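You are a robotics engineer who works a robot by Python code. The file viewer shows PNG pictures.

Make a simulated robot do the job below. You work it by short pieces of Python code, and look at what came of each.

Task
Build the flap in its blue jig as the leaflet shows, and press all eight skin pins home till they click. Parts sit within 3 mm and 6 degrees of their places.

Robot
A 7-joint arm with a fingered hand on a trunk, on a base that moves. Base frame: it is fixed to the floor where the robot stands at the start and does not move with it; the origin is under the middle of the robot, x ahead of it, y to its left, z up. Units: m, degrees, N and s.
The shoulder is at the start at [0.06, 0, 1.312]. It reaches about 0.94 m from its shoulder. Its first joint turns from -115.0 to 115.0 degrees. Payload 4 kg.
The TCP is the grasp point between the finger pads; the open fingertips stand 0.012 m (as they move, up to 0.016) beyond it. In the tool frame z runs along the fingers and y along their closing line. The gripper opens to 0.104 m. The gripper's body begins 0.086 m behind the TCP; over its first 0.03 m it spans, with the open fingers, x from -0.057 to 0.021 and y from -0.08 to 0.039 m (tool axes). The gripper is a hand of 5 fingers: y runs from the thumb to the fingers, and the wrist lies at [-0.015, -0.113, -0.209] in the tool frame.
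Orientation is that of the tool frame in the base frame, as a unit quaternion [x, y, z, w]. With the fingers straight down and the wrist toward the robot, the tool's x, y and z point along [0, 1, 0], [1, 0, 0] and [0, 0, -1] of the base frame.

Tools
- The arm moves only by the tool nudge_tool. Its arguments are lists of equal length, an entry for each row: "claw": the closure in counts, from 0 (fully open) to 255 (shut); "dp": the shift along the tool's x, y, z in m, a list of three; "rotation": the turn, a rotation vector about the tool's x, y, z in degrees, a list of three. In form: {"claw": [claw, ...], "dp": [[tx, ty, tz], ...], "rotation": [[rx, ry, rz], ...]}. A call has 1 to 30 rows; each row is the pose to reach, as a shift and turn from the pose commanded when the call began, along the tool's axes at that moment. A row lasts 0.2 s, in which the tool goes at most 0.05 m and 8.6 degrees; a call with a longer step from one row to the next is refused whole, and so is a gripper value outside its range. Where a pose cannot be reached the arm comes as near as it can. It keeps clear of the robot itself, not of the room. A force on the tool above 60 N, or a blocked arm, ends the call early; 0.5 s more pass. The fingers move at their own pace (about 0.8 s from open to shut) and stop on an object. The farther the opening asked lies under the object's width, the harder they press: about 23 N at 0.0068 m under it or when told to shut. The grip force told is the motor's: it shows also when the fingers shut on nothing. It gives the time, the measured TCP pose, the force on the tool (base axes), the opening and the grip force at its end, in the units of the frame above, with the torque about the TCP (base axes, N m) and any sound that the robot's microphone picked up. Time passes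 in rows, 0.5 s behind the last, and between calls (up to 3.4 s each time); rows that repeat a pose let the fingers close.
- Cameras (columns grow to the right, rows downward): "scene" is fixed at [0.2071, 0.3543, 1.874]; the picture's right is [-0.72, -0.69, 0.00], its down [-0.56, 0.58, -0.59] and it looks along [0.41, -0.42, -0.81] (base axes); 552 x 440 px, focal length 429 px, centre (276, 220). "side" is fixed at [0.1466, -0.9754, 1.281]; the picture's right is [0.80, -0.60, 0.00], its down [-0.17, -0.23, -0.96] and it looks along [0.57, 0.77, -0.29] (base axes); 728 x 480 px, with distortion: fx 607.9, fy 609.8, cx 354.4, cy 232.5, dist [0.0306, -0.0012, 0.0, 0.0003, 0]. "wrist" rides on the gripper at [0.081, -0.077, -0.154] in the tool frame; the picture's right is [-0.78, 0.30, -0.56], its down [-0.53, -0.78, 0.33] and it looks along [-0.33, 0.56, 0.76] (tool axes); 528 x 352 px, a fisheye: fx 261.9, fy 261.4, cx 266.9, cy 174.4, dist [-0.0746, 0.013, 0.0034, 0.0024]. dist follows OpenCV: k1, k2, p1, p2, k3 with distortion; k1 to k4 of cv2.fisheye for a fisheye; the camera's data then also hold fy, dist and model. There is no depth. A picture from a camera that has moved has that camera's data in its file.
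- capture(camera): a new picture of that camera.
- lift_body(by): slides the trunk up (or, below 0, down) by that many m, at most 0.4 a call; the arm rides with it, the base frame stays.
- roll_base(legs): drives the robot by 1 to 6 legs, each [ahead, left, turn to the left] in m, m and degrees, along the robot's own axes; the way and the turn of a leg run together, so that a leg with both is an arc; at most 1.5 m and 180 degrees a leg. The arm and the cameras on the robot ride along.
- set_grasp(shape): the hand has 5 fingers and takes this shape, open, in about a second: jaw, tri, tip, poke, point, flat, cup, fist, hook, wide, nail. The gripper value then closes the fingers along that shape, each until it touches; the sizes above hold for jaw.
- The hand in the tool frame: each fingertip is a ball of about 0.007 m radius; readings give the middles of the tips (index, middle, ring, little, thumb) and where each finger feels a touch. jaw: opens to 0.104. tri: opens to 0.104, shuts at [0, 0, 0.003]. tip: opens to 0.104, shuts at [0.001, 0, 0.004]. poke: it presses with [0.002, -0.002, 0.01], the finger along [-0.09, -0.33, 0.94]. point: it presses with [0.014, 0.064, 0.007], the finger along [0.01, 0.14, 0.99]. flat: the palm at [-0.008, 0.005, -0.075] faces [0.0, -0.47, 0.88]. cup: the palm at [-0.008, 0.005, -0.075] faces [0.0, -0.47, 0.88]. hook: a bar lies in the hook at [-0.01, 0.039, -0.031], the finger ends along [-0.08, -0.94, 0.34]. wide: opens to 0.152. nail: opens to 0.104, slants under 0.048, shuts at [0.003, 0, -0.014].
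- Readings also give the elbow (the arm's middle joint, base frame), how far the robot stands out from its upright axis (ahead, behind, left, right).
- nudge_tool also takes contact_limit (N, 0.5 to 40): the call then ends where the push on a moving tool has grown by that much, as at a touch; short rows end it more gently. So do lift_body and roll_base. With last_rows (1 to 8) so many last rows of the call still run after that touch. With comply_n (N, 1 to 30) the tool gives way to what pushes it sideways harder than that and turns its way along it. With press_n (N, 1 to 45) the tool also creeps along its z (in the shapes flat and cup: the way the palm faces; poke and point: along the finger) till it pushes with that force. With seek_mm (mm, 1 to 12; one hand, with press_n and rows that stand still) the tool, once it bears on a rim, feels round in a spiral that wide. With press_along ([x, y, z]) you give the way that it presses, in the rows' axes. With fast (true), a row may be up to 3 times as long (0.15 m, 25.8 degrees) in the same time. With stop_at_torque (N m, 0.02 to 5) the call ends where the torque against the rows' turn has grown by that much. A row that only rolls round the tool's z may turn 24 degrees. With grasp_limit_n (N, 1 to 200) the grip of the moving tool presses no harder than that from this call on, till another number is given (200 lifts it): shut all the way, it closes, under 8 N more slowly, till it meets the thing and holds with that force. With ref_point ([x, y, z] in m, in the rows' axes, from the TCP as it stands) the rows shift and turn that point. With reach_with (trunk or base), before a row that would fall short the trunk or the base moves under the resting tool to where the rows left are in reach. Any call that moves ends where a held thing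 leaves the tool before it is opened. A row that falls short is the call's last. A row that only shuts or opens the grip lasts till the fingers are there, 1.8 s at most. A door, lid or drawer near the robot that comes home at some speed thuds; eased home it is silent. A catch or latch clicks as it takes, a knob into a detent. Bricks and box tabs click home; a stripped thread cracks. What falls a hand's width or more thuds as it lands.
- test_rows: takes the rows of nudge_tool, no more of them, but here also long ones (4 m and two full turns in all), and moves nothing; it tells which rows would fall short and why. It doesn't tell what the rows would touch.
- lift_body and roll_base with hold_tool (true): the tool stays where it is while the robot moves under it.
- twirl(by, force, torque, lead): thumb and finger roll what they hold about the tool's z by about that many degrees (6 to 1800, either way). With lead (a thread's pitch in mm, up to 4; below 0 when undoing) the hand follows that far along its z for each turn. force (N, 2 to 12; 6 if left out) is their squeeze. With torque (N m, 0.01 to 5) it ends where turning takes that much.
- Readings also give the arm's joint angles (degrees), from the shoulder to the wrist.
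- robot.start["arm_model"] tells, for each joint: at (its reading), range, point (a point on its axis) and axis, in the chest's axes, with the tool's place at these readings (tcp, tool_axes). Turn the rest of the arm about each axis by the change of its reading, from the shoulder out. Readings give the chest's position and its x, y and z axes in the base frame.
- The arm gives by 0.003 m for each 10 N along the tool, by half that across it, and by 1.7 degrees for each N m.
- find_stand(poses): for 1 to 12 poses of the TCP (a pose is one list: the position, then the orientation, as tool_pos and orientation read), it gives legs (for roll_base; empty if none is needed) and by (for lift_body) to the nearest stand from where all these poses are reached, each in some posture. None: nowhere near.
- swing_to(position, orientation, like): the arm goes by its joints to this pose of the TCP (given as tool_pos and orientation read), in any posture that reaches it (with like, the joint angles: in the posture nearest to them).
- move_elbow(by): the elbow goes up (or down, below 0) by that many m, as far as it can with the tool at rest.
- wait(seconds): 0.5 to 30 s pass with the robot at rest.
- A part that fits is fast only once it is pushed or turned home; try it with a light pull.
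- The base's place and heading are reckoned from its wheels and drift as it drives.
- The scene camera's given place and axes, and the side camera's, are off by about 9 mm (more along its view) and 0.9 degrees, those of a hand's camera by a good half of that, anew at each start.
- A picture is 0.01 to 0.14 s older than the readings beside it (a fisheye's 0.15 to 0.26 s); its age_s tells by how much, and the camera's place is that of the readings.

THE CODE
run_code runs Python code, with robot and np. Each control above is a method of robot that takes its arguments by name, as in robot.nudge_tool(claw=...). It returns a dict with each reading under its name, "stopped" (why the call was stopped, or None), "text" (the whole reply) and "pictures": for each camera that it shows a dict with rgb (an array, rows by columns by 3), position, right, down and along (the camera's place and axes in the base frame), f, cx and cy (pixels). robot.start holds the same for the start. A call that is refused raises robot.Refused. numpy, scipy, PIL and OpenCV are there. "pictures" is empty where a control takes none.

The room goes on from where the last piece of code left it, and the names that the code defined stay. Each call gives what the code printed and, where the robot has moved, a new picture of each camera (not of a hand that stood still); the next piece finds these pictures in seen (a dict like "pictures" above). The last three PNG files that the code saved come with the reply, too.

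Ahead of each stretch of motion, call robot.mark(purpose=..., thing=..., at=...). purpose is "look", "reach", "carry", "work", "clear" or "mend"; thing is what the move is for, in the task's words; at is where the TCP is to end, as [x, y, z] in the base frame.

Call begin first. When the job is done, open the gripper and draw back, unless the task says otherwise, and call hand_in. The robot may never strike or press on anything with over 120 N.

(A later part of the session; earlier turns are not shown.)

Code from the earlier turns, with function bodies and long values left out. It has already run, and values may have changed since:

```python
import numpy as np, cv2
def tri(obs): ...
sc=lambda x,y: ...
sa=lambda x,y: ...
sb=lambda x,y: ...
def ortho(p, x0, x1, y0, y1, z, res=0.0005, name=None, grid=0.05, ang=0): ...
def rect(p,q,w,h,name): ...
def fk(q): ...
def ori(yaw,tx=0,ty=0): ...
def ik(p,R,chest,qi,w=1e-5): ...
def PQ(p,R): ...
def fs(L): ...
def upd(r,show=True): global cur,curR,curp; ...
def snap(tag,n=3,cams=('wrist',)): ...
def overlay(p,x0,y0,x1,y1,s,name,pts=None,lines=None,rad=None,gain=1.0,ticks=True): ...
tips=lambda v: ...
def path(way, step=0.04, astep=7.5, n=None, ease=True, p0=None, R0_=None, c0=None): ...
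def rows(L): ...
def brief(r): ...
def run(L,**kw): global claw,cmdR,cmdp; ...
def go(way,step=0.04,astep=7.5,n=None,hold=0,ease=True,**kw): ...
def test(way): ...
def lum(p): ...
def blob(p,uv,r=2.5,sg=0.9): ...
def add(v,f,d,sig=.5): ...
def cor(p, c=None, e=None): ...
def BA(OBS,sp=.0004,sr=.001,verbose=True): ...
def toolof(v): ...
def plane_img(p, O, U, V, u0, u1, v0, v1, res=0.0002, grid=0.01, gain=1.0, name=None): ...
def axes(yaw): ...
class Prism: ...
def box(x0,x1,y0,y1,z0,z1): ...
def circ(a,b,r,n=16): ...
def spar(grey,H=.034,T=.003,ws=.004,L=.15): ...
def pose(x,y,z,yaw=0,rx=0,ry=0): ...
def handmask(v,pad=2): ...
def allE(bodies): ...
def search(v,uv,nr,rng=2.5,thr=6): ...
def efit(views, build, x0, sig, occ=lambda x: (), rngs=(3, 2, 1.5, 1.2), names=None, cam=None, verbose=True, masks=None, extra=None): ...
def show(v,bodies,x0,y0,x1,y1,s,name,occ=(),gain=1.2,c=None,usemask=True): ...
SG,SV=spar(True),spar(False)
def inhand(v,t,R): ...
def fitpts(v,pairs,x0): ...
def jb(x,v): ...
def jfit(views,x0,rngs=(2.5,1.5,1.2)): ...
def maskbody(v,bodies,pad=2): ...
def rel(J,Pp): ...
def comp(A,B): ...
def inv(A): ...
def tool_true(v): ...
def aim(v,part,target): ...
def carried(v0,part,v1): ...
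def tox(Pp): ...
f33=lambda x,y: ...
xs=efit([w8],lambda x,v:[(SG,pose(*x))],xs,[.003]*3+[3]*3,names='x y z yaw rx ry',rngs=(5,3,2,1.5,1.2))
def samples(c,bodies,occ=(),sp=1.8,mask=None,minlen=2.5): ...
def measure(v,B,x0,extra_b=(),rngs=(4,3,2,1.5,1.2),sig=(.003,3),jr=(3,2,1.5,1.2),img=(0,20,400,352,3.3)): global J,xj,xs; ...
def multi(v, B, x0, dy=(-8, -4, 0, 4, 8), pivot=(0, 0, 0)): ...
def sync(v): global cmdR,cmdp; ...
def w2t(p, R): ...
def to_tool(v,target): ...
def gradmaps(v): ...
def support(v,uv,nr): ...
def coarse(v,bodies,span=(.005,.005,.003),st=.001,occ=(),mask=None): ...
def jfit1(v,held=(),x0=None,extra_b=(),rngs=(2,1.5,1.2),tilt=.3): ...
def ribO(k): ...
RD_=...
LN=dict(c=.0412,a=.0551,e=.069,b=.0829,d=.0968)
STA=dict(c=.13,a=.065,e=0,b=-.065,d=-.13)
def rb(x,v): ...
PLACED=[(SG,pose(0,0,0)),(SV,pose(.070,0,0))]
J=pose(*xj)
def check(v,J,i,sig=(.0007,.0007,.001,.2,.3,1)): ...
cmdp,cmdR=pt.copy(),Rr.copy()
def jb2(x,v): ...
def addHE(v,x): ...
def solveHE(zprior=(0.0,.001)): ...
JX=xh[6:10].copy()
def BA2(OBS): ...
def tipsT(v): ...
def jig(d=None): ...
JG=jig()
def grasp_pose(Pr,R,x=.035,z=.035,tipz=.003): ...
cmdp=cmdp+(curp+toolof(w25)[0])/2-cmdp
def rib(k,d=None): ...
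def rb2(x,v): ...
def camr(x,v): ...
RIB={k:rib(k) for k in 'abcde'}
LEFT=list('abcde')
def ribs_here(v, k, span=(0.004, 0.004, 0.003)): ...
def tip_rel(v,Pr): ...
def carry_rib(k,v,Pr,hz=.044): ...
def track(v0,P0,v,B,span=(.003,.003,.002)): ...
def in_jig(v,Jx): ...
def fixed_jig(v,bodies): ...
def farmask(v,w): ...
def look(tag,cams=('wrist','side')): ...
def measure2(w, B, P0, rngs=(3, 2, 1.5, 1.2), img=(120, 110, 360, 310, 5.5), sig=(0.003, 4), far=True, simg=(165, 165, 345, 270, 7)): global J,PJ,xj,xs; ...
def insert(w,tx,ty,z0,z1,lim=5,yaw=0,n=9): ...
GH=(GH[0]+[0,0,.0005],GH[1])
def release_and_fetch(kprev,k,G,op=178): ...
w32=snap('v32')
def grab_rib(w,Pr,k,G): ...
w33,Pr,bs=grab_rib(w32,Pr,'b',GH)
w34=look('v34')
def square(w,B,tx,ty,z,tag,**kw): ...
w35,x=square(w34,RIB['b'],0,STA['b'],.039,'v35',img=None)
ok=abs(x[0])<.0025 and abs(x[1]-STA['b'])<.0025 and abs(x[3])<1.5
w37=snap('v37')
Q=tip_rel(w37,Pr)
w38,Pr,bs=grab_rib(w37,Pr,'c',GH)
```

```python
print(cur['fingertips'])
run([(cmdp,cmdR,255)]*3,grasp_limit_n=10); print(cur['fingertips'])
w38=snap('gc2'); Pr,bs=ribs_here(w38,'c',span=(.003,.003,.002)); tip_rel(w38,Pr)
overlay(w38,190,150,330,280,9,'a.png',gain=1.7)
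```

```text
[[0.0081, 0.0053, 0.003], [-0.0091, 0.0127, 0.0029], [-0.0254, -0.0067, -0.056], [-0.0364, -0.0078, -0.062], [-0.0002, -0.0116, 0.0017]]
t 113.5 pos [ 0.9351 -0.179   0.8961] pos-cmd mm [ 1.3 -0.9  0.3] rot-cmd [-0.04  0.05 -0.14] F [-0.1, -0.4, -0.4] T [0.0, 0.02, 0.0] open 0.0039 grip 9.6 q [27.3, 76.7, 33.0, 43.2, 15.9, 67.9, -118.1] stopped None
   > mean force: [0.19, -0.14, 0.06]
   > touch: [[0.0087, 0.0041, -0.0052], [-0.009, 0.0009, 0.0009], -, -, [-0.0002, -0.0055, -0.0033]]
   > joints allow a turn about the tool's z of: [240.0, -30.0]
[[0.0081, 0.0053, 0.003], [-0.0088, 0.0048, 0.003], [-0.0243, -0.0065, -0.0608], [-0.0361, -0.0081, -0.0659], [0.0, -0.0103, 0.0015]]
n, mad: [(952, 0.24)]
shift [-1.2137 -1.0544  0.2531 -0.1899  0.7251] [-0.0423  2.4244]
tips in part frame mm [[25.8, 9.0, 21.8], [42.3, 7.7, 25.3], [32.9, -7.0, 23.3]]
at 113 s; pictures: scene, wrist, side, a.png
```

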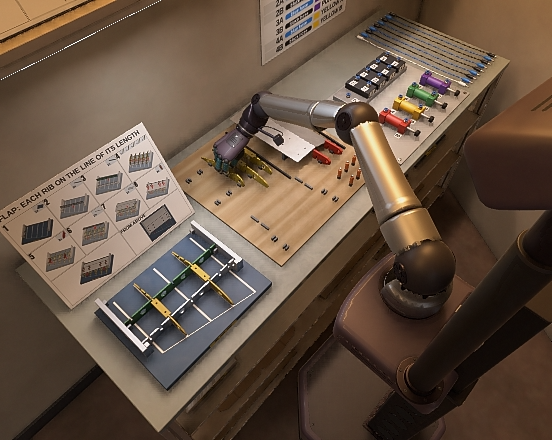

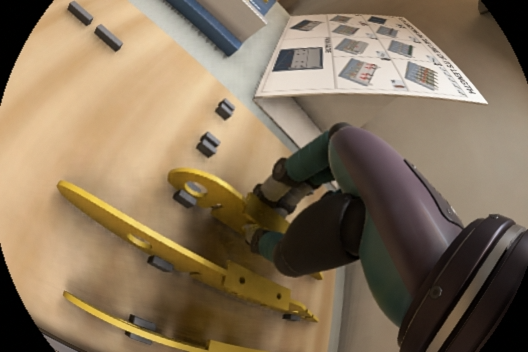

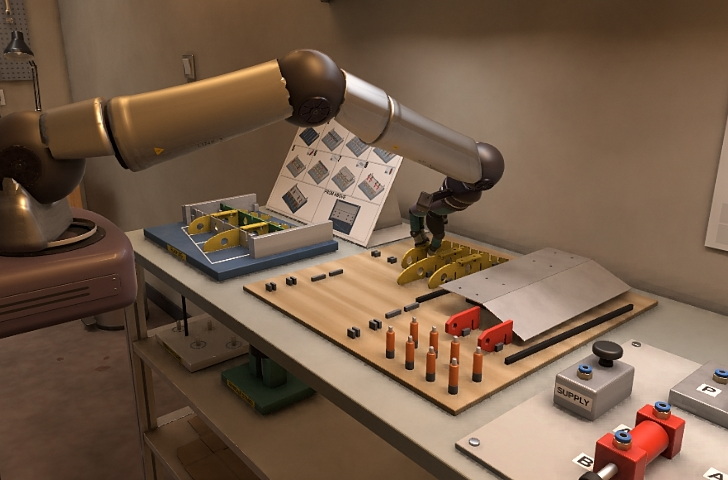

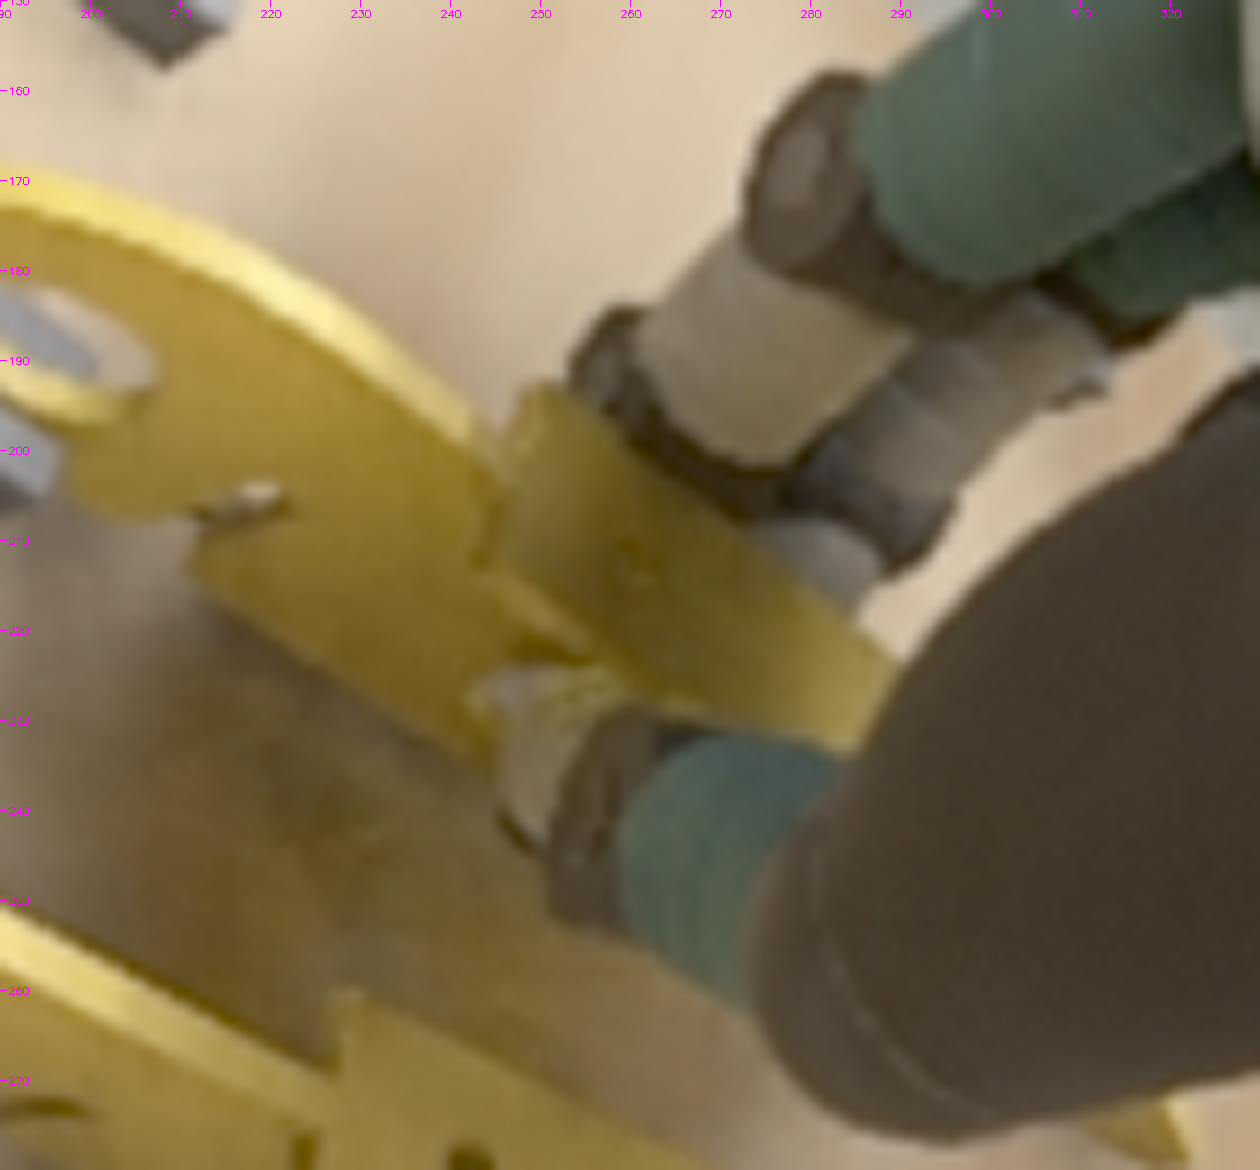

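```python
def grab_rib(w,Pr,k,G):
    p,R=to_tool(w,comp(Pr,G))
    L=path([(p,R,200)],n=5)+[(p,R,215)]+[(p,R,255)]*6
    run(L,grasp_limit_n=10)
    v=snap('g'+k); Pr,bs=ribs_here(v,k,span=(.003,.003,.002)); tip_rel(v,Pr); return v,Pr,bs
carry_rib('c',w38,Pr,hz=.047); LEFT.remove('c')
w39=look('v39'); print(cur['fingertips'])
_=measure2(w39,RIB['c'],pose(*track(w38,Pr,w39,RIB['c'],span=(.004,.004,.004))),rngs=(5,3,2,1.5,1.2),img=(80,110,360,310,4.8))
```

```text
t 119.3 pos [0.7016 0.3104 0.9564] pos-cmd mm [-0.4 -1.9  2.1] rot-cmd [0.17 0.24 0.03] F [0.2, -0.8, -0.7] T [0.0, 0.02, -0.01] open 0.0035 grip 10.1 q [-18.3, 49.5, 31.1, 87.6, 27.3, 14.7, -86.5] stopped None
   > mean force: [-0.12, 0.09, -0.48]
   > touch: [[0.0082, 0.0029, -0.0038], [-0.0093, 0.0016, 0.0014], -, -, [0.0003, -0.0063, -0.003]]
   > joints allow a turn about the tool's z of: [360.0, -140.0]
[[0.0085, 0.004, 0.0032], [-0.0072, 0.0053, 0.0024], [-0.0251, -0.0054, -0.0655], [-0.0366, -0.0057, -0.0701], [0.0, -0.0103, 0.0015]]
n, mad: [(1492, 0.29)]
jx 0.6734(0.0001), jy 0.1754(0.0000), jz 0.8825(0.0001), jyaw 2.1575(0.0274), rx -0.0564(0.0564), ry 0.3510(0.0452)
n, mad: [(186, 0.22), (109, 0.28)]
x -0.0002(0.0002), y 0.1294(0.0002), z 0.0512(0.0004), yaw 0.4739(0.2077), rx -1.9329(0.2607), ry 1.4957(0.2341)
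JIG mm [ -0.18 129.37  51.18] yaw rx ry [ 0.47 -1.93  1.5 ]
in hand [36.3 -6.7 14.7] [86.4 -7.6 14.3]
at 119 s; pictures: scene, wrist, side, a.png, b.png
```

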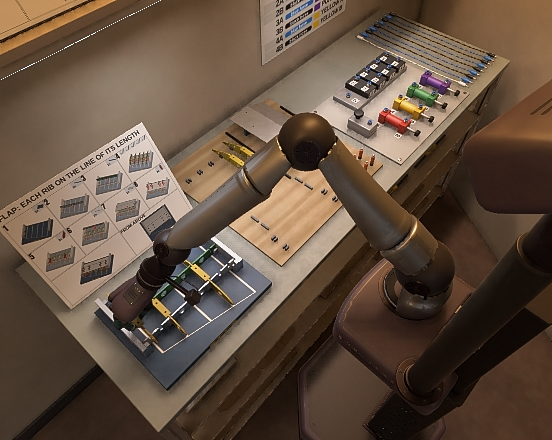

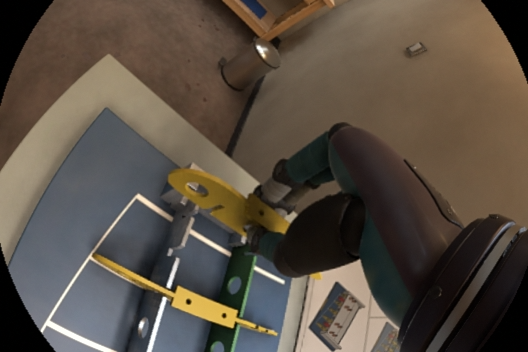

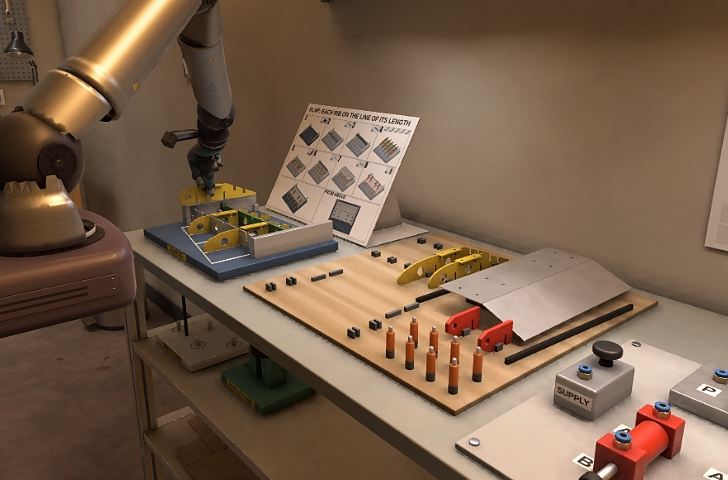

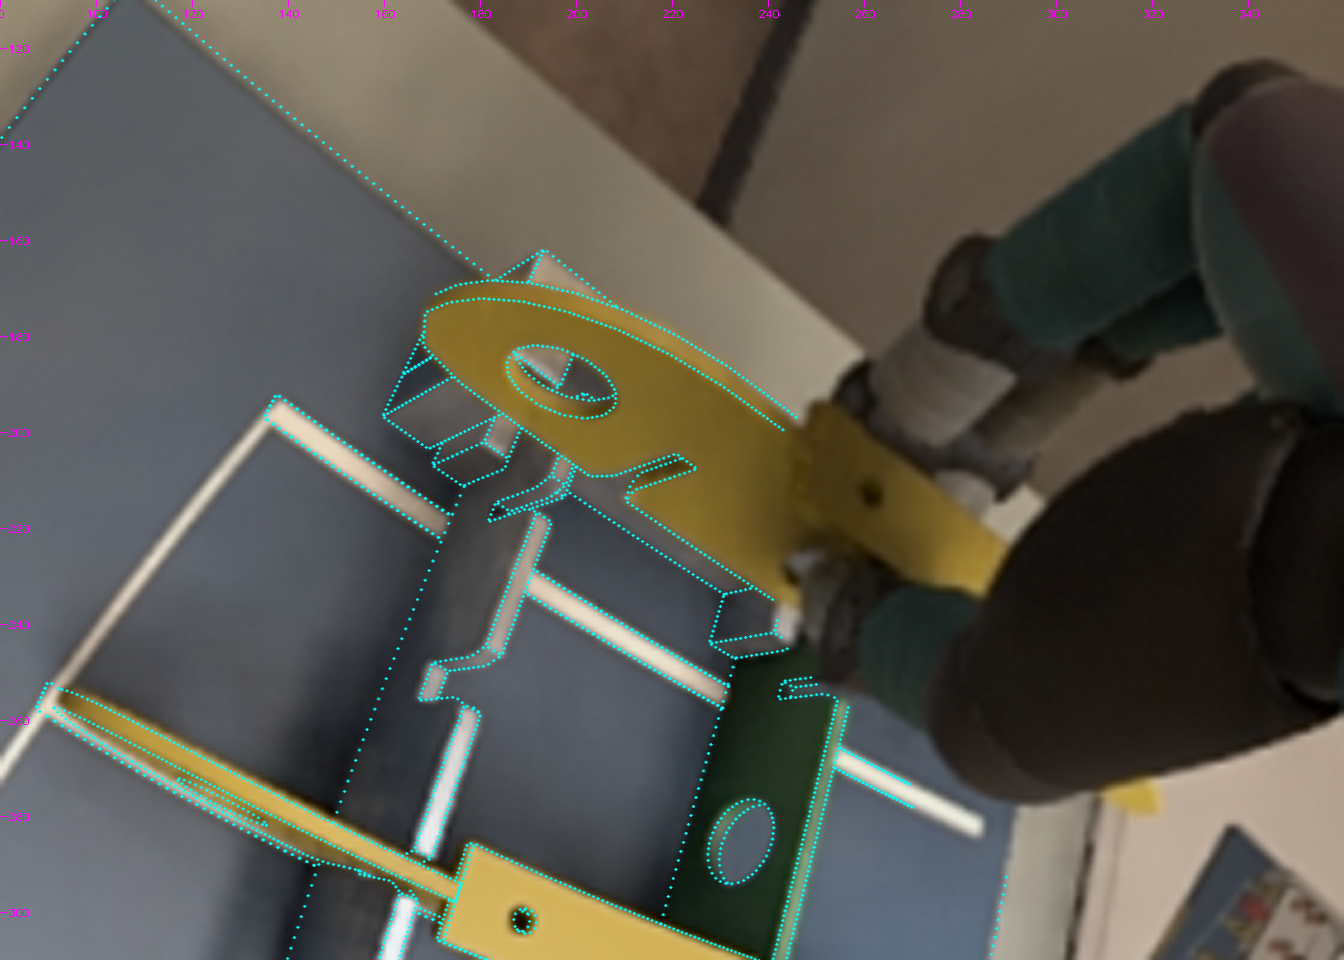

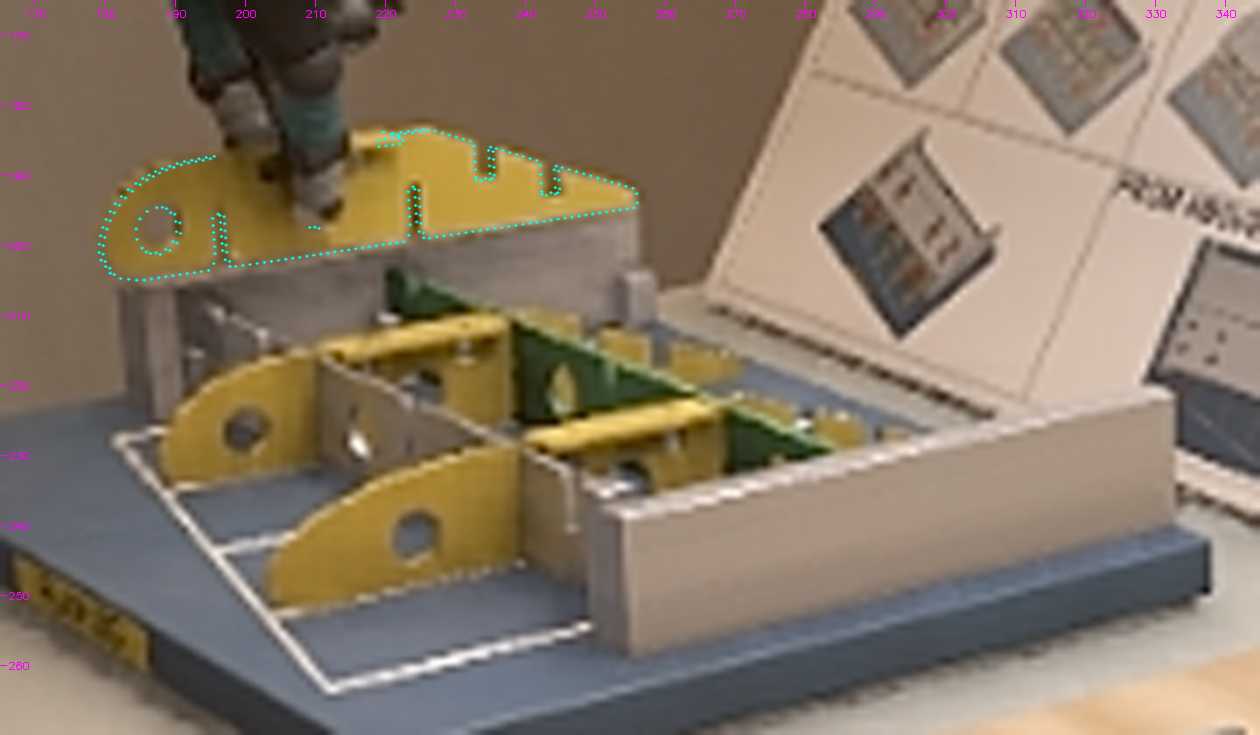

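```python
p1,R=aim(w39,pose(*xs),comp(J,pose(0,STA['c'],.039)))
go([(p1,R)],step=.005,astep=2,hold=3)
w40=look('v40'); x=measure2(w40,RIB['c'],pose(*track(w39,pose(*xs),w40,RIB['c'])),img=None)
assert abs(x[0])<.0025 and abs(x[1]-STA['c'])<.0025 and abs(x[3])<1.6
insert(w40,0,STA['c'],.0375,.010,lim=2.5,n=7)
w41=look('v41'); print(cur['fingertips'])
x=measure2(w41,RIB['c'],pose(*track(w40,pose(*xs),w41,RIB['c'])),img=(140,110,340,290,6))
```

```text
t 120.9 pos [0.7027 0.3113 0.943 ] pos-cmd mm [ 1.1 -0.5 -0.1] rot-cmd [0.07 0.3  0.1 ] F [-0.4, 0.7, -0.1] T [-0.02, 0.0, -0.02] open 0.0035 grip 9.8 q [-14.5, 52.6, 36.2, 89.4, 26.9, 9.3, -90.4] stopped None
   > mean force: [-0.26, 0.12, -0.43]
   > touch: [[0.0079, 0.0029, -0.0043], [-0.0086, 0.0009, 0.0009], -, -, [0.0007, -0.0056, -0.0032]]
   > joints allow a turn about the tool's z of: [360.0, -140.0]
n, mad: [(1400, 0.33)]
jx 0.6733(0.0001), jy 0.1778(0.0000), jz 0.8828(0.0001), jyaw 2.1943(0.0284), rx -0.2100(0.0542), ry 0.3785(0.0410)
n, mad: [(185, 0.19), (123, 0.21)]
x 0.0011(0.0002), y 0.1285(0.0002), z 0.0381(0.0004), yaw 0.3606(0.2085), rx 0.3528(0.2534), ry 0.2721(0.2217)
JIG mm [  1.05 128.47  38.15] yaw rx ry [0.36 0.35 0.27]
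in hand [36.7 -7.3 13.1] [86.2 -7.3 14.7]
t 123.3 pos [0.7026 0.3115 0.9209] pos-cmd mm [0. 0. 0.] rot-cmd [-0.1   0.16 -0.1 ] F [-0.9, -1.7, 0.2] T [0.05, 0.01, -0.02] open 0.0029 grip 10.0 q [-15.0, 55.5, 36.3, 89.0, 25.8, 6.7, -90.8] stopped stopped in row 9: the force on the tool changed by as much as was asked; the commanded pose now lies on the row's line, as far along as the tool got
   > touch: [[0.0077, 0.0027, -0.0041], [-0.0082, 0.003, 0.0008], -, -, [0.0008, -0.0067, -0.0023]]
   > joints allow a turn about the tool's z of: [360.0, -140.0]
   > stopped in row 9: the force on the tool changed by as much as was asked; the commanded pose now lies on the row's line, as far along as the tool got
[[0.0085, 0.004, 0.0032], [-0.0096, 0.0047, 0.0024], [-0.0249, -0.0031, -0.0653], [-0.0366, -0.0057, -0.0701], [0.0, -0.0103, 0.0015]]
n, mad: [(1137, 0.38)]
jx 0.6743(0.0001), jy 0.1761(0.0000), jz 0.8822(0.0001), jyaw 2.1383(0.0307), rx -0.2014(0.0558), ry 0.7831(0.0424)
n, mad: [(171, 0.27), (85, 0.3)]
x -0.0009(0.0003), y 0.1306(0.0003), z 0.0168(0.0004), yaw -2.0997(0.2971), rx -0.1713(0.2819), ry 0.9546(0.2251)
JIG mm [ -0.9  130.59  16.84] yaw rx ry [-2.1  -0.17  0.95]
in hand [37.  -7.2 12.4] [88.1 -7.9 15.7]
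at 123 s; pictures: scene, wrist, side, a.png, b.png
```

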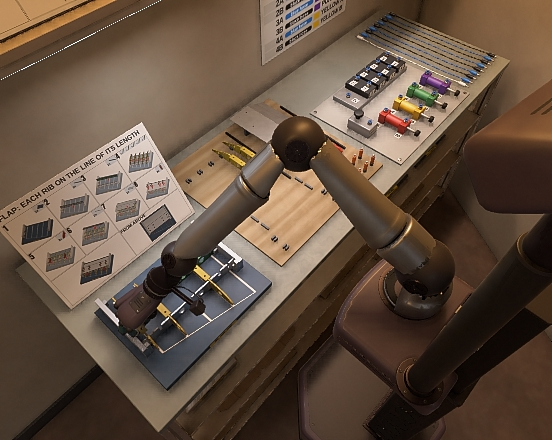

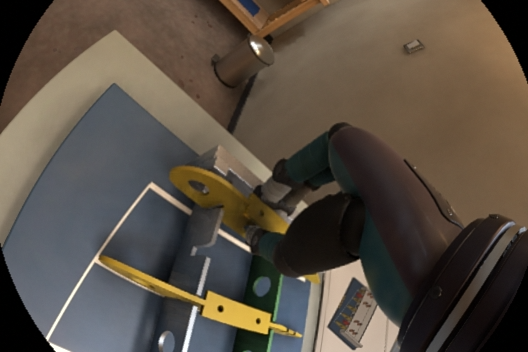

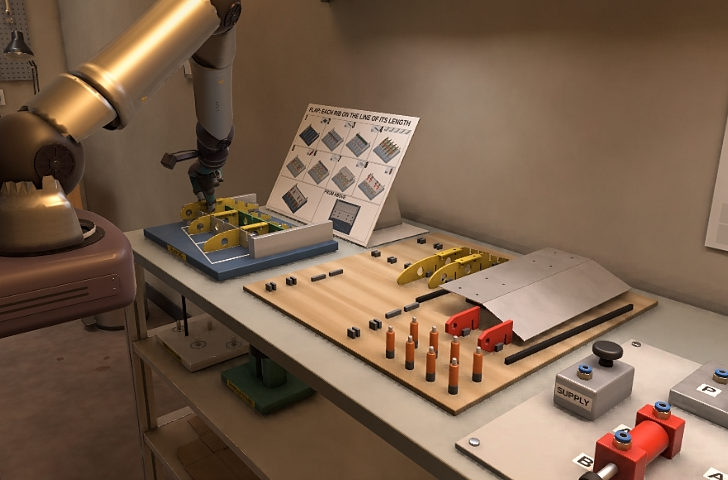

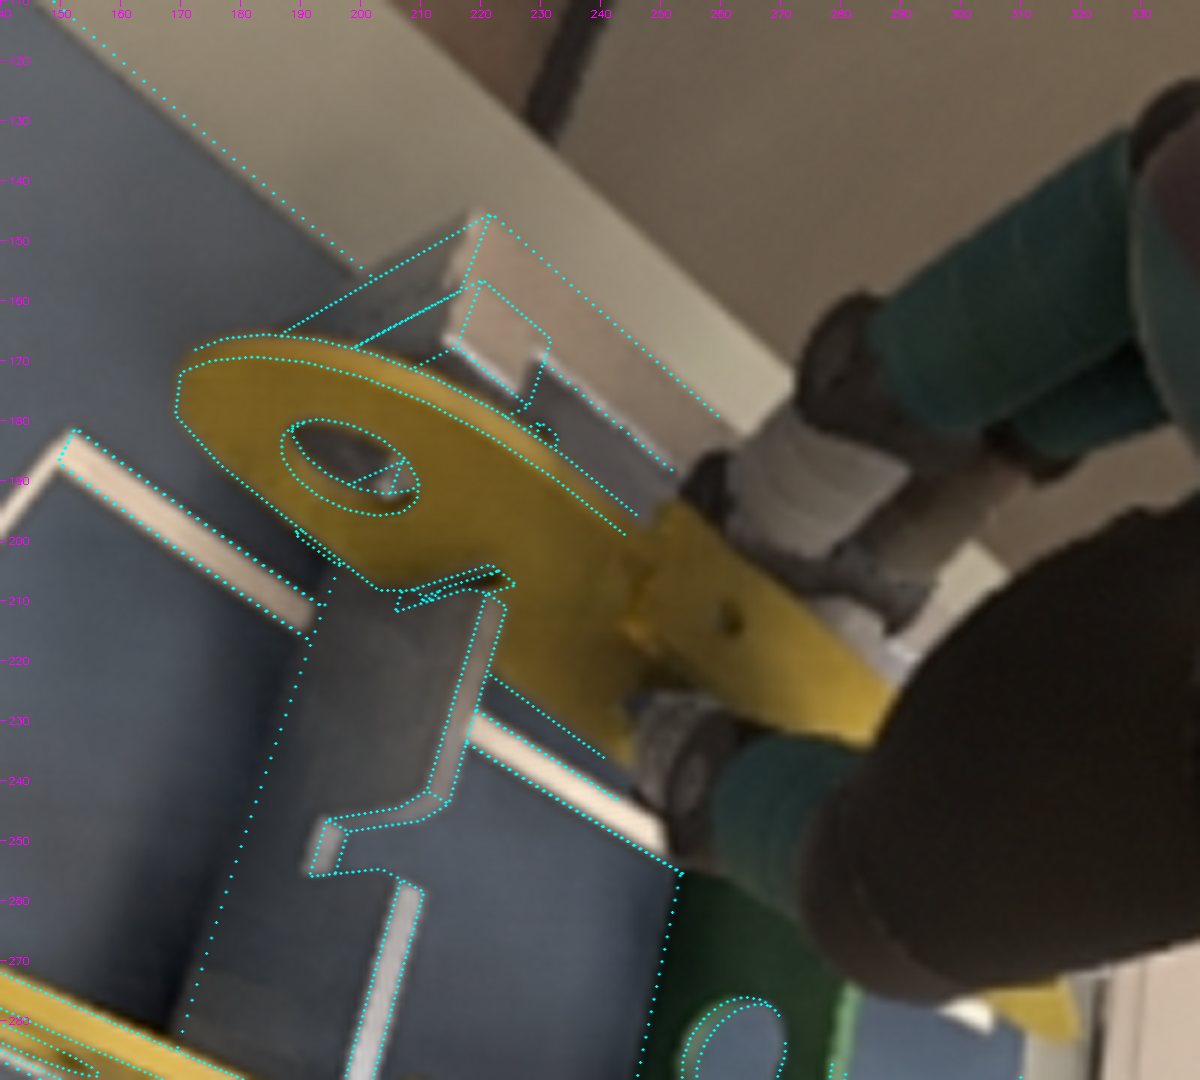

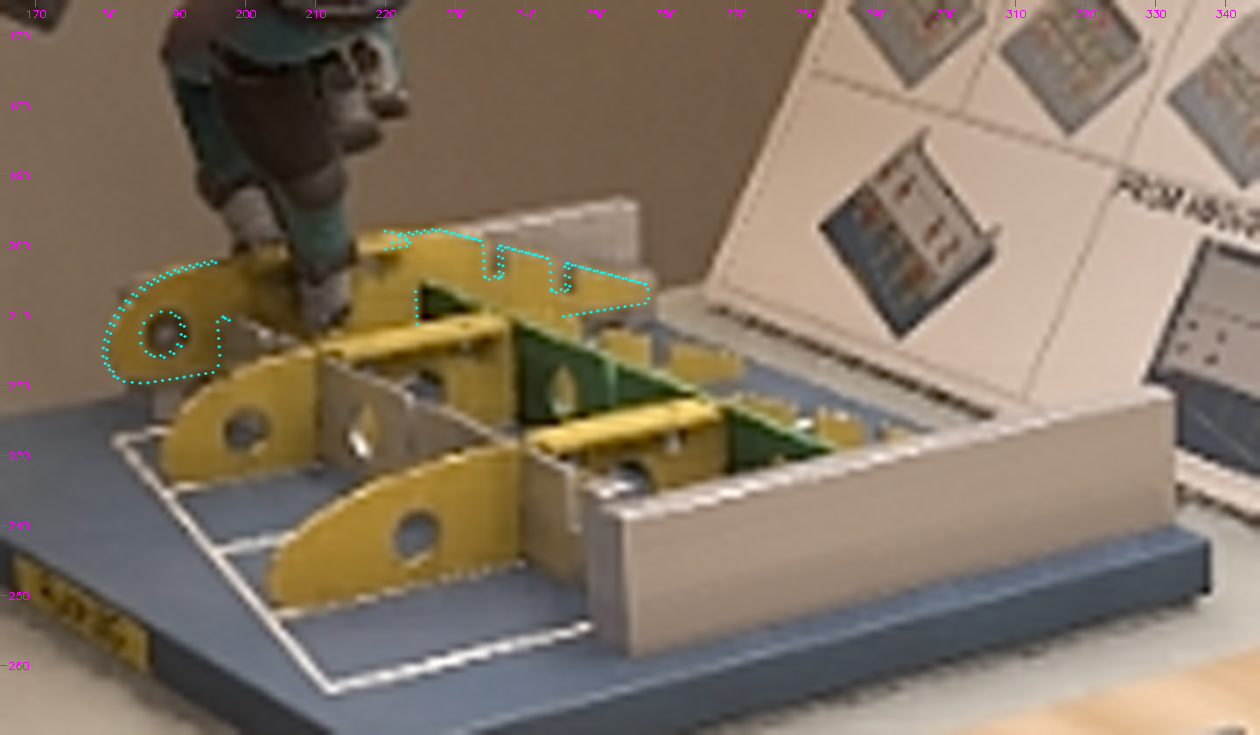

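```python
def slant_release(k):
    p0=cmdp.copy(); robot.mark(purpose='clear',thing='rib for line %d'%(3-round(STA[k]/.065)),at=[float(a) for a in p0+[0,0,.035]])
    L=[(p0+[0,0,z],cmdR,c) for z,c in ((.0015,255),(.003,236),(.0052,227),(.0075,218),(.010,209),(.013,200),(.017,191),(.023,186),(.03,186),(.035,186),(.035,186),(.035,186))]
    run(L)
slant_release('c')
w42=look('v42',cams=('wrist','side'))
x=measure2(w42,RIB['c'],comp(pose(*JX),pose(0,STA['c'],0)),img=(110,110,340,320,5.5),sig=(.002,1.5))
```

```text
t 125.8 pos [0.702  0.3113 0.9577] pos-cmd mm [-0.6 -0.2  1.8] rot-cmd [-0.09  0.04 -0.11] F [-0.3, -0.1, 0.0] T [0.0, 0.01, 0.0] open 0.0285 grip 0.0 q [-15.9, 50.0, 34.5, 89.7, 26.4, 10.2, -87.5] stopped None
   > mean force: [-0.37, -0.24, -0.14]
   > joints allow a turn about the tool's z of: [360.0, -140.0]
n, mad: [(1100, 0.3)]
jx 0.6736(0.0001), jy 0.1771(0.0000), jz 0.8824(0.0001), jyaw 2.0385(0.0338), rx -0.1631(0.0715), ry 0.8711(0.0493)
n, mad: [(52, 0.58), (58, 0.36)]
x 0.0022(0.0006), y 0.1305(0.0005), z -0.0025(0.0006), yaw 0.3392(0.3384), rx 0.3465(0.7348), ry -1.0995(0.3627)
JIG mm [  2.16 130.47  -2.54] yaw rx ry [ 0.34  0.35 -1.1 ]
in hand [ 46.5 -13.4  66.2] [85.9 -6.6 14.1]
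at 126 s; pictures: scene, wrist, side, a.png, b.png
```

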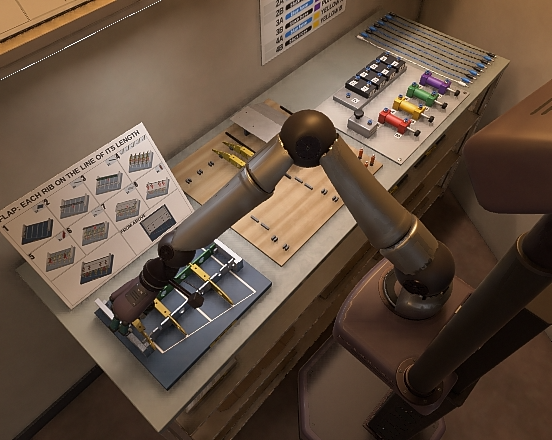

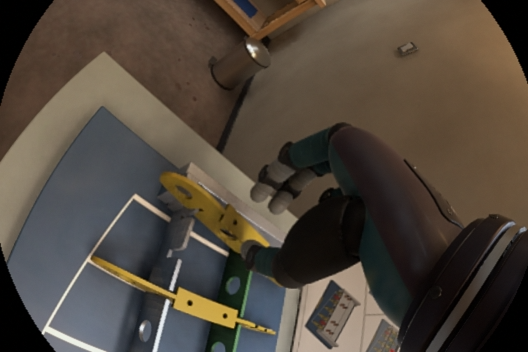

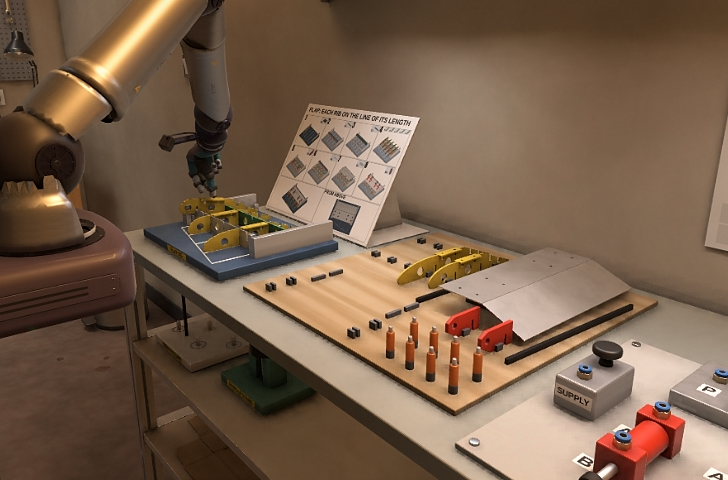

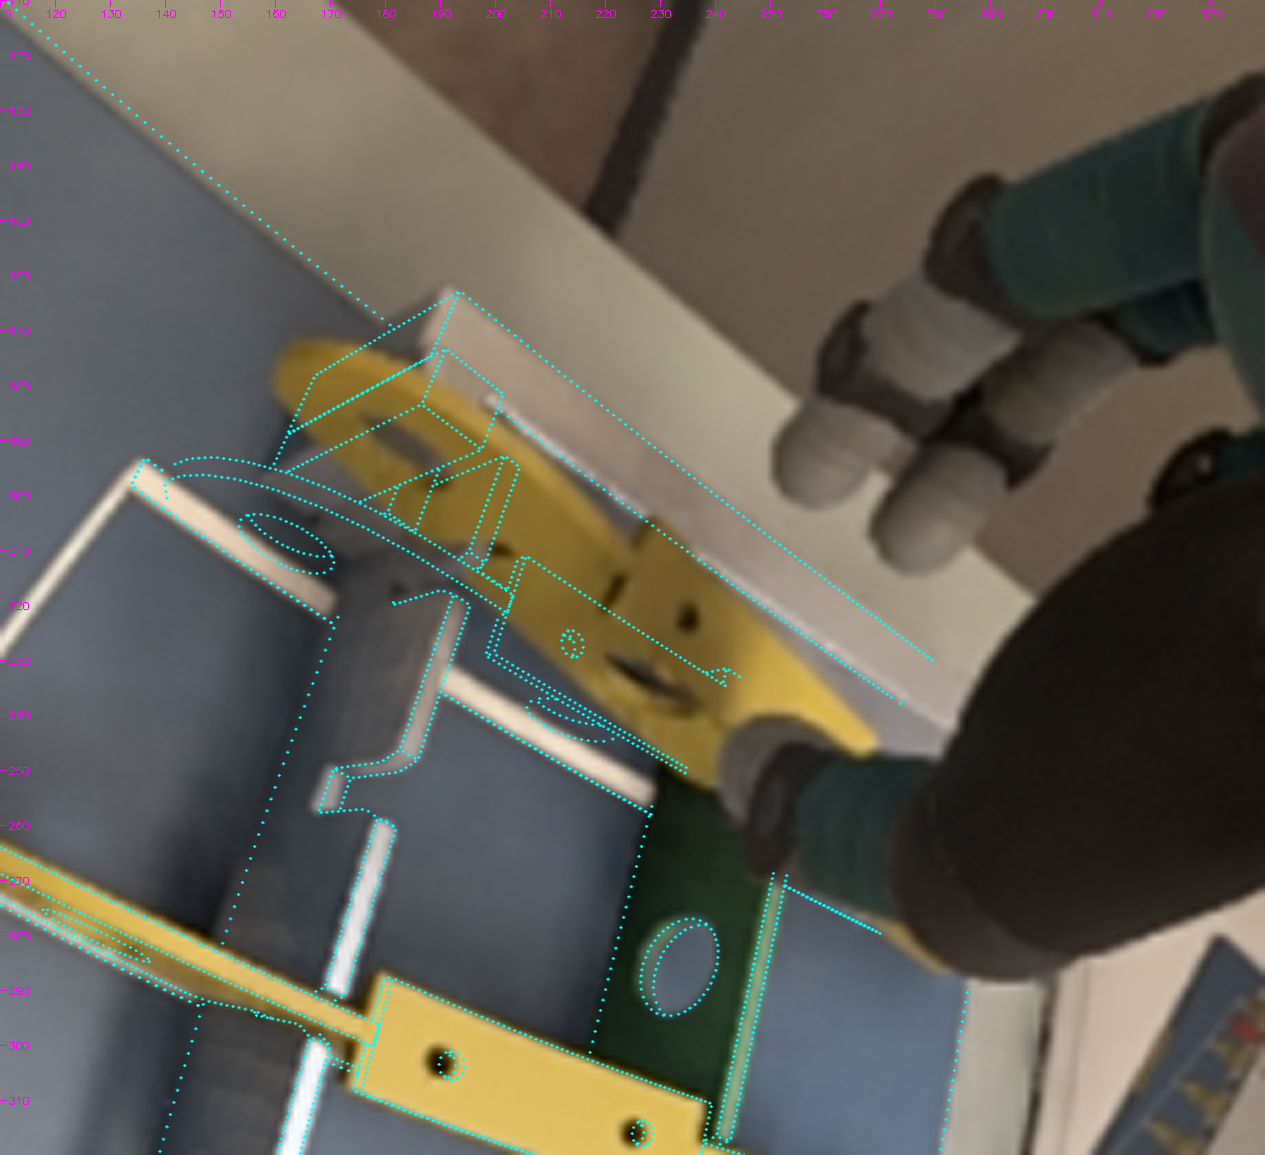

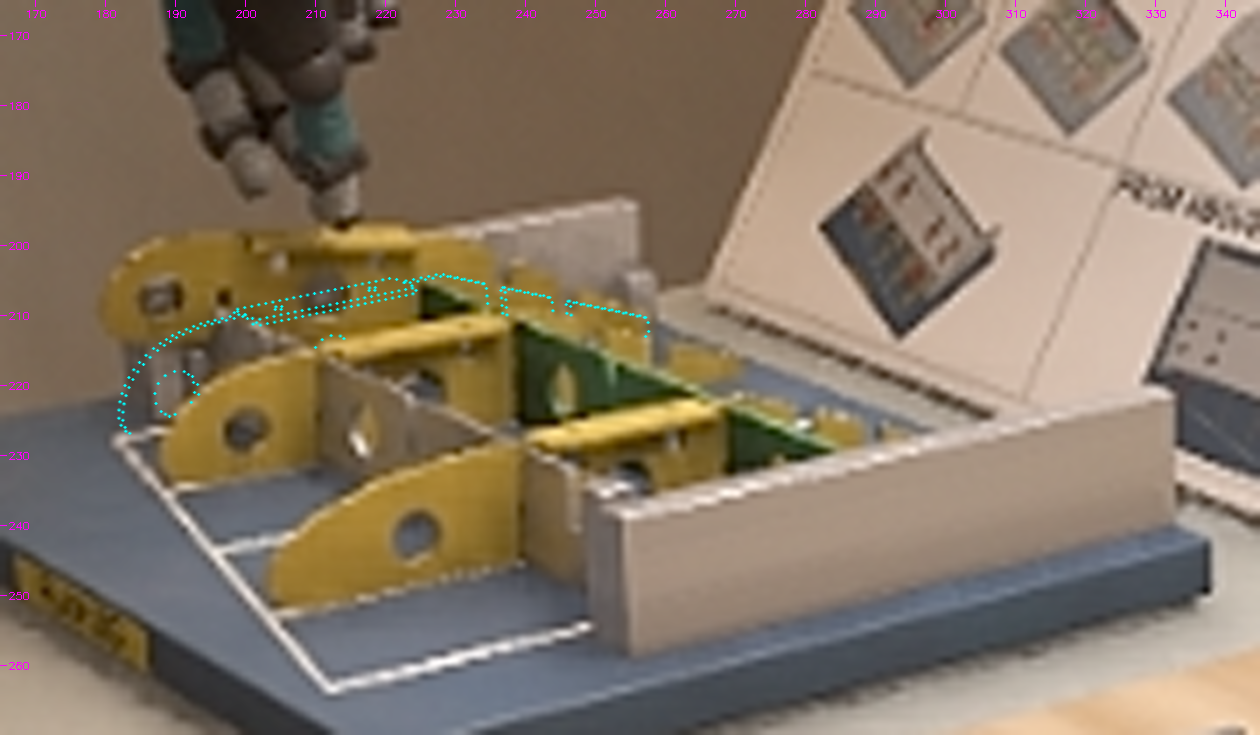

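```python
ED={}
def allE(bodies):
    out=[]
    for B,(t,R) in bodies:
        if id(B) not in ED or ED[id(B)][0] is not B:
            if len(ED)>300: ED.clear()
            ED[id(B)]=(B,np.concatenate([p.edges() for p in B]))
        out.append(ED[id(B)][1]@R.T+t)
    return np.concatenate(out)
def jfit1(v,held=(),x0=None,extra_b=(),rngs=(2,1.5,1.2),tilt=.03,free=True,store=False):
    if held: v['mask']=maskbody(v,held)
    x0=np.r_[JX,0,0] if x0 is None else np.r_[x0,0,0][:6]
    m=len(extra_b)
    def parts(x): return [(B,comp(q,pose(x[6+4*i],x[7+4*i],x[9+4*i],0,*( (0,x[8+4*i]) if i<2 else (x[8+4*i],0))))) for i,(B,q) in enumerate(extra_b)]
    def b(x,v):
        J_=pose(*x[:6]); return [(JG,J_)]+[(B,comp(J_,q)) for B,q in parts(x)]
    x0=np.r_[x0,np.zeros(4*m)]
    x0[:3]+=coarse(v,b(x0,v),span=(.004,.004,.003))
    x=efit([v],b,x0,[.002]*3+[tilt]*3+[.0002,.0002,.7,.0001]*m,names='jx jy jz jyaw rx ry',rngs=rngs)
    print('   parts',(x[6:].reshape(-1,4)*[1e3,1e3,1,1e3]).round(1).tolist())
    v.pop('mask',None); v['jig']=x[:6]; v['parts']=parts(x); return x[:6]
f55=lambda x,y:(110+x/5.5,110+y/5.5)
x=fitpts(w42,[((.018,0,.0363),f55(688,620)),((.006,.008,.0363),f55(650,519)),((RD_['hx']-RD_['hk']*(LN['c']-.069),-.0015,.0151),f55(385,455)),((0,-.0015,.018),f55(510,552)),((.155,0,.003),f55(950,970)),((-.04,0,.009),f55(274,378))],tox(comp(pose(*JX),pose(0,.13,.022,0,0,8))))
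x=measure2(w42,RIB['c'],pose(*x),img=(110,140,340,330,5.8),simg=(170,185,270,235,12))
for u in (0,.07,.155): print(u,comp(PJ,pose(u,0,0))[0]*1e3,comp(PJ,pose(u,0,.018))[0]*1e3)
```

```text
pts res [-0.6 -0.6  0.3 -0.4  0.9  1.7 -0.8  1.2  0.2 -0.2  0.  -1.7]
n, mad: [(1359, 0.27)]
jx 0.6735(0.0001), jy 0.1772(0.0000), jz 0.8813(0.0001), jyaw 2.3500(0.0211), rx -0.0231(0.0282), ry 0.0301(0.0274)
   parts [[-0.0, 0.2, 2.8, 0.0], [-0.1, -0.1, 1.8, -0.0], [-0.2, -0.7, -0.6, -0.0], [0.0, 0.0, 0.0, 0.0]]
n, mad: [(243, 0.21), (114, 0.38)]
x 0.0010(0.0003), y 0.1379(0.0002), z 0.0232(0.0004), yaw -5.9785(0.1778), rx 6.0583(0.2231), ry 7.3620(0.2235)
JIG mm [  0.98 137.91  23.2 ] yaw rx ry [-5.98  6.06  7.36]
in hand [43.  -2.7 42.7] [93.9 -2.6 20.7]
0 [  0.9838 137.9102  23.1995] [  3.0671 135.7819  40.9514]
0.07 [ 70.0292 130.6795  14.2299] [ 72.1125 128.5512  31.9818]
0.155 [153.87   121.8993   3.3383] [155.9533 119.771   21.0902]
at 126 s; pictures: a.png, b.png
```

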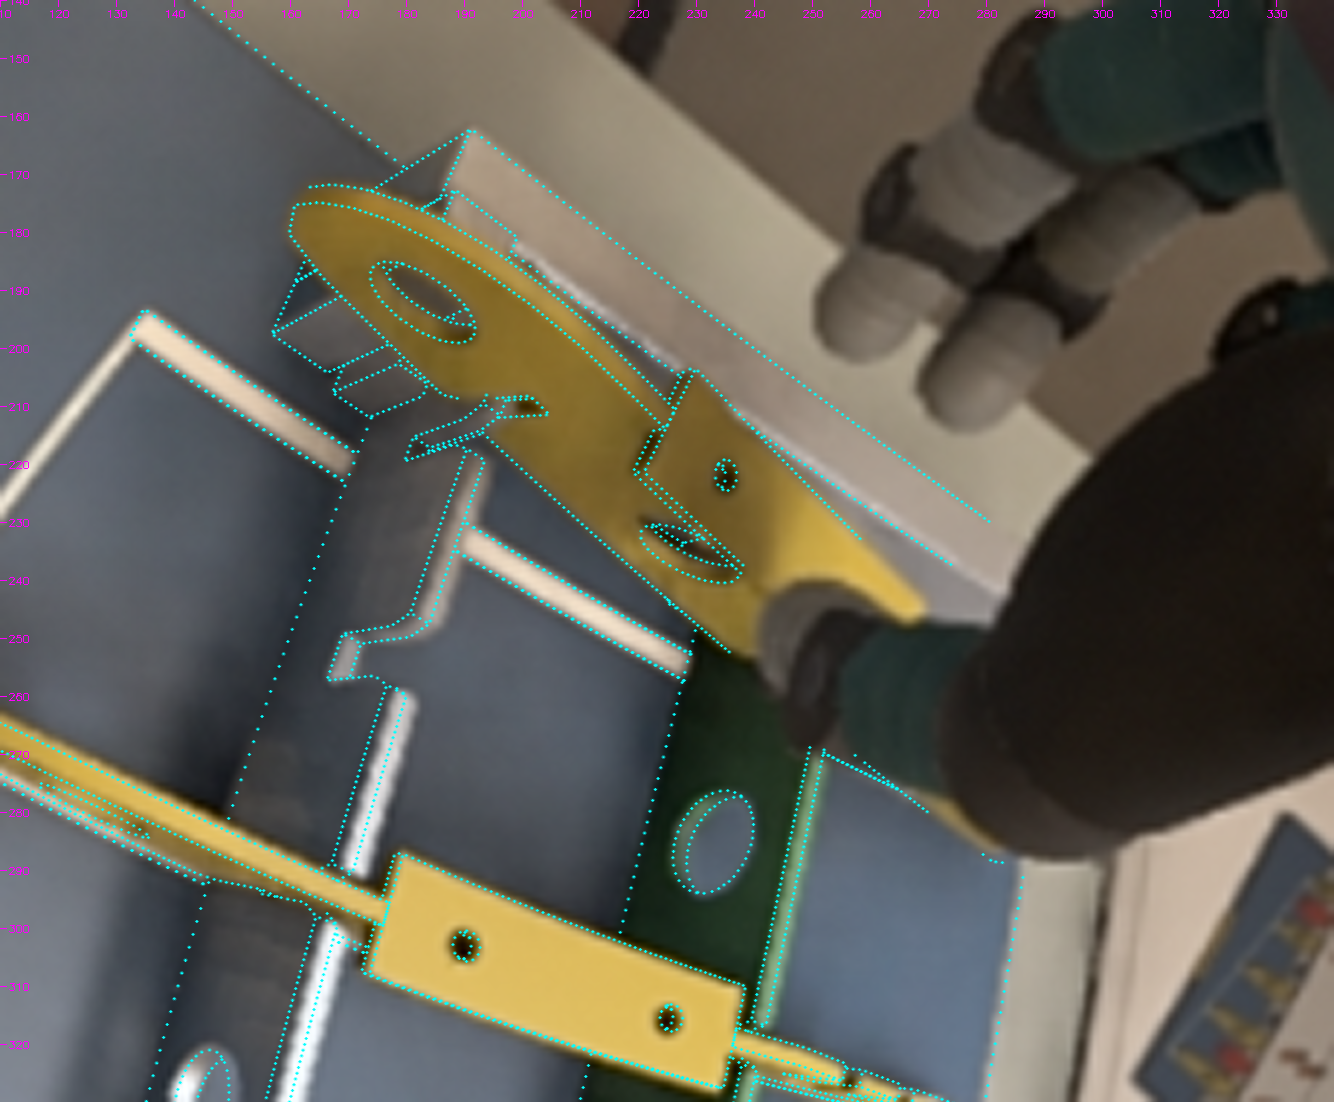

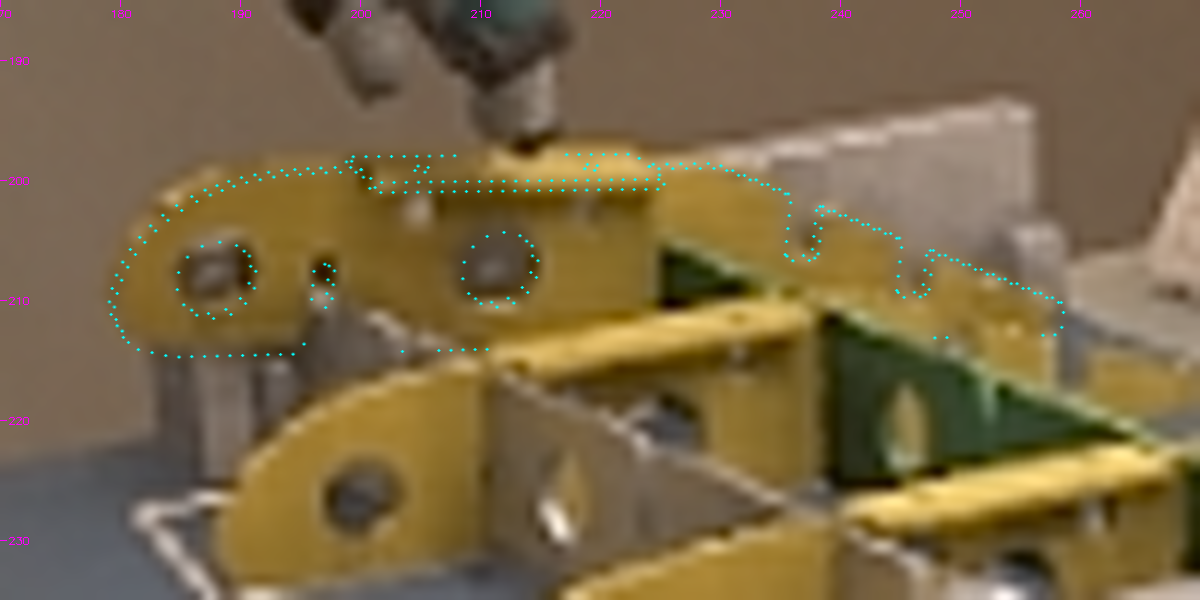

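```python
RD_['ft']=.003; RIB={k:rib(k) for k in 'abcde'}
PLACED=[(SG,pose(0,0,0,0,0,2.5)),(SV,pose(.070,0,0,0,0,1.5)),(RIB['a'],pose(0,STA['a'],0)),(RIB['b'],pose(0,STA['b'],0))]
x=measure2(w42,RIB['c'],pose(*xs),img=None)
Re=ori(90,-1.5,-4); GE=(np.array([.036,0,.0348])-Re@np.array([0,-.0007,.0034]),Re)
p,R=to_tool(w42,comp(pose(*xs),GE))
robot.mark(purpose='mend',thing='rib for line 1',at=[float(a) for a in p])
go([(p+[0,0,.016],R,190),(p+[0,0,.001],R,192)],step=.007,astep=4,hold=3)
w43=look('v43'); x=measure2(w43,RIB['c'],comp(pose(*JX),PJ) if False else pose(*(lambda x0:np.r_[x0[:3]+coarse(w43,[(RIB['c'],pose(*x0))],span=(.003,.003,.002)),x0[3:]])(tox(comp(pose(*JX),PJ)))),img=(130,130,340,310,6),simg=(170,175,270,235,12),sig=(.002,1.5))
Q=tip_rel(w43,pose(*xs))
```

```text
n, mad: [(1358, 0.28)]
jx 0.6734(0.0001), jy 0.1772(0.0000), jz 0.8812(0.0001), jyaw 2.3480(0.0210), rx -0.0186(0.0282), ry 0.0259(0.0271)
   parts [[-0.3, 0.2, 0.9, -0.0], [-0.1, -0.1, 0.6, -0.0], [-0.2, -0.7, -0.7, -0.0], [0.0, 0.0, 0.0, 0.0]]
n, mad: [(244, 0.19), (119, 0.45)]
x 0.0007(0.0003), y 0.1376(0.0002), z 0.0239(0.0004), yaw -5.8253(0.1744), rx 6.2878(0.2093), ry 7.6468(0.2136)
JIG mm [  0.68 137.61  23.88] yaw rx ry [-5.83  6.29  7.65]
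in hand [43.2 -2.9 41.9] [93.9 -2.4 21. ]
t 128.3 pos [0.7088 0.3109 0.939 ] pos-cmd mm [-2.2  1.6  0.2] rot-cmd [ 0.27 -0.05  0.02] F [-0.2, -0.3, 0.2] T [0.0, -0.03, 0.02] open 0.0265 grip 0.0 q [-16.1, 56.3, 30.9, 78.4, 28.9, 27.9, -79.1] stopped None
   > mean force: [-0.1, -0.05, -0.21]
   > joints allow a turn about the tool's z of: [180.0, -80.0]
n, mad: [(1322, 0.24)]
jx 0.6744(0.0001), jy 0.1771(0.0000), jz 0.8810(0.0001), jyaw 2.3020(0.0200), rx -0.0167(0.0287), ry 0.0214(0.0267)
   parts [[-0.0, 0.0, 0.8, 0.0], [0.2, -0.1, 0.3, 0.0], [0.2, -0.7, -0.6, 0.0], [0.0, 0.0, 0.0, 0.0]]
n, mad: [(247, 0.23), (91, 0.35)]
x 0.0005(0.0002), y 0.1371(0.0002), z 0.0245(0.0004), yaw -5.6208(0.1871), rx 6.4246(0.2198), ry 8.1133(0.2263)
JIG mm [  0.46 137.09  24.45] yaw rx ry [-5.62  6.42  8.11]
in hand [38.5 -3.  35.4] [89.9 -1.6  4.7]
tips in part frame mm [[26.7, 22.5, 35.0], [45.4, 22.0, 35.7], [35.6, -19.2, 35.2]]
at 128 s; pictures: scene, wrist, side, a.png, b.png
```

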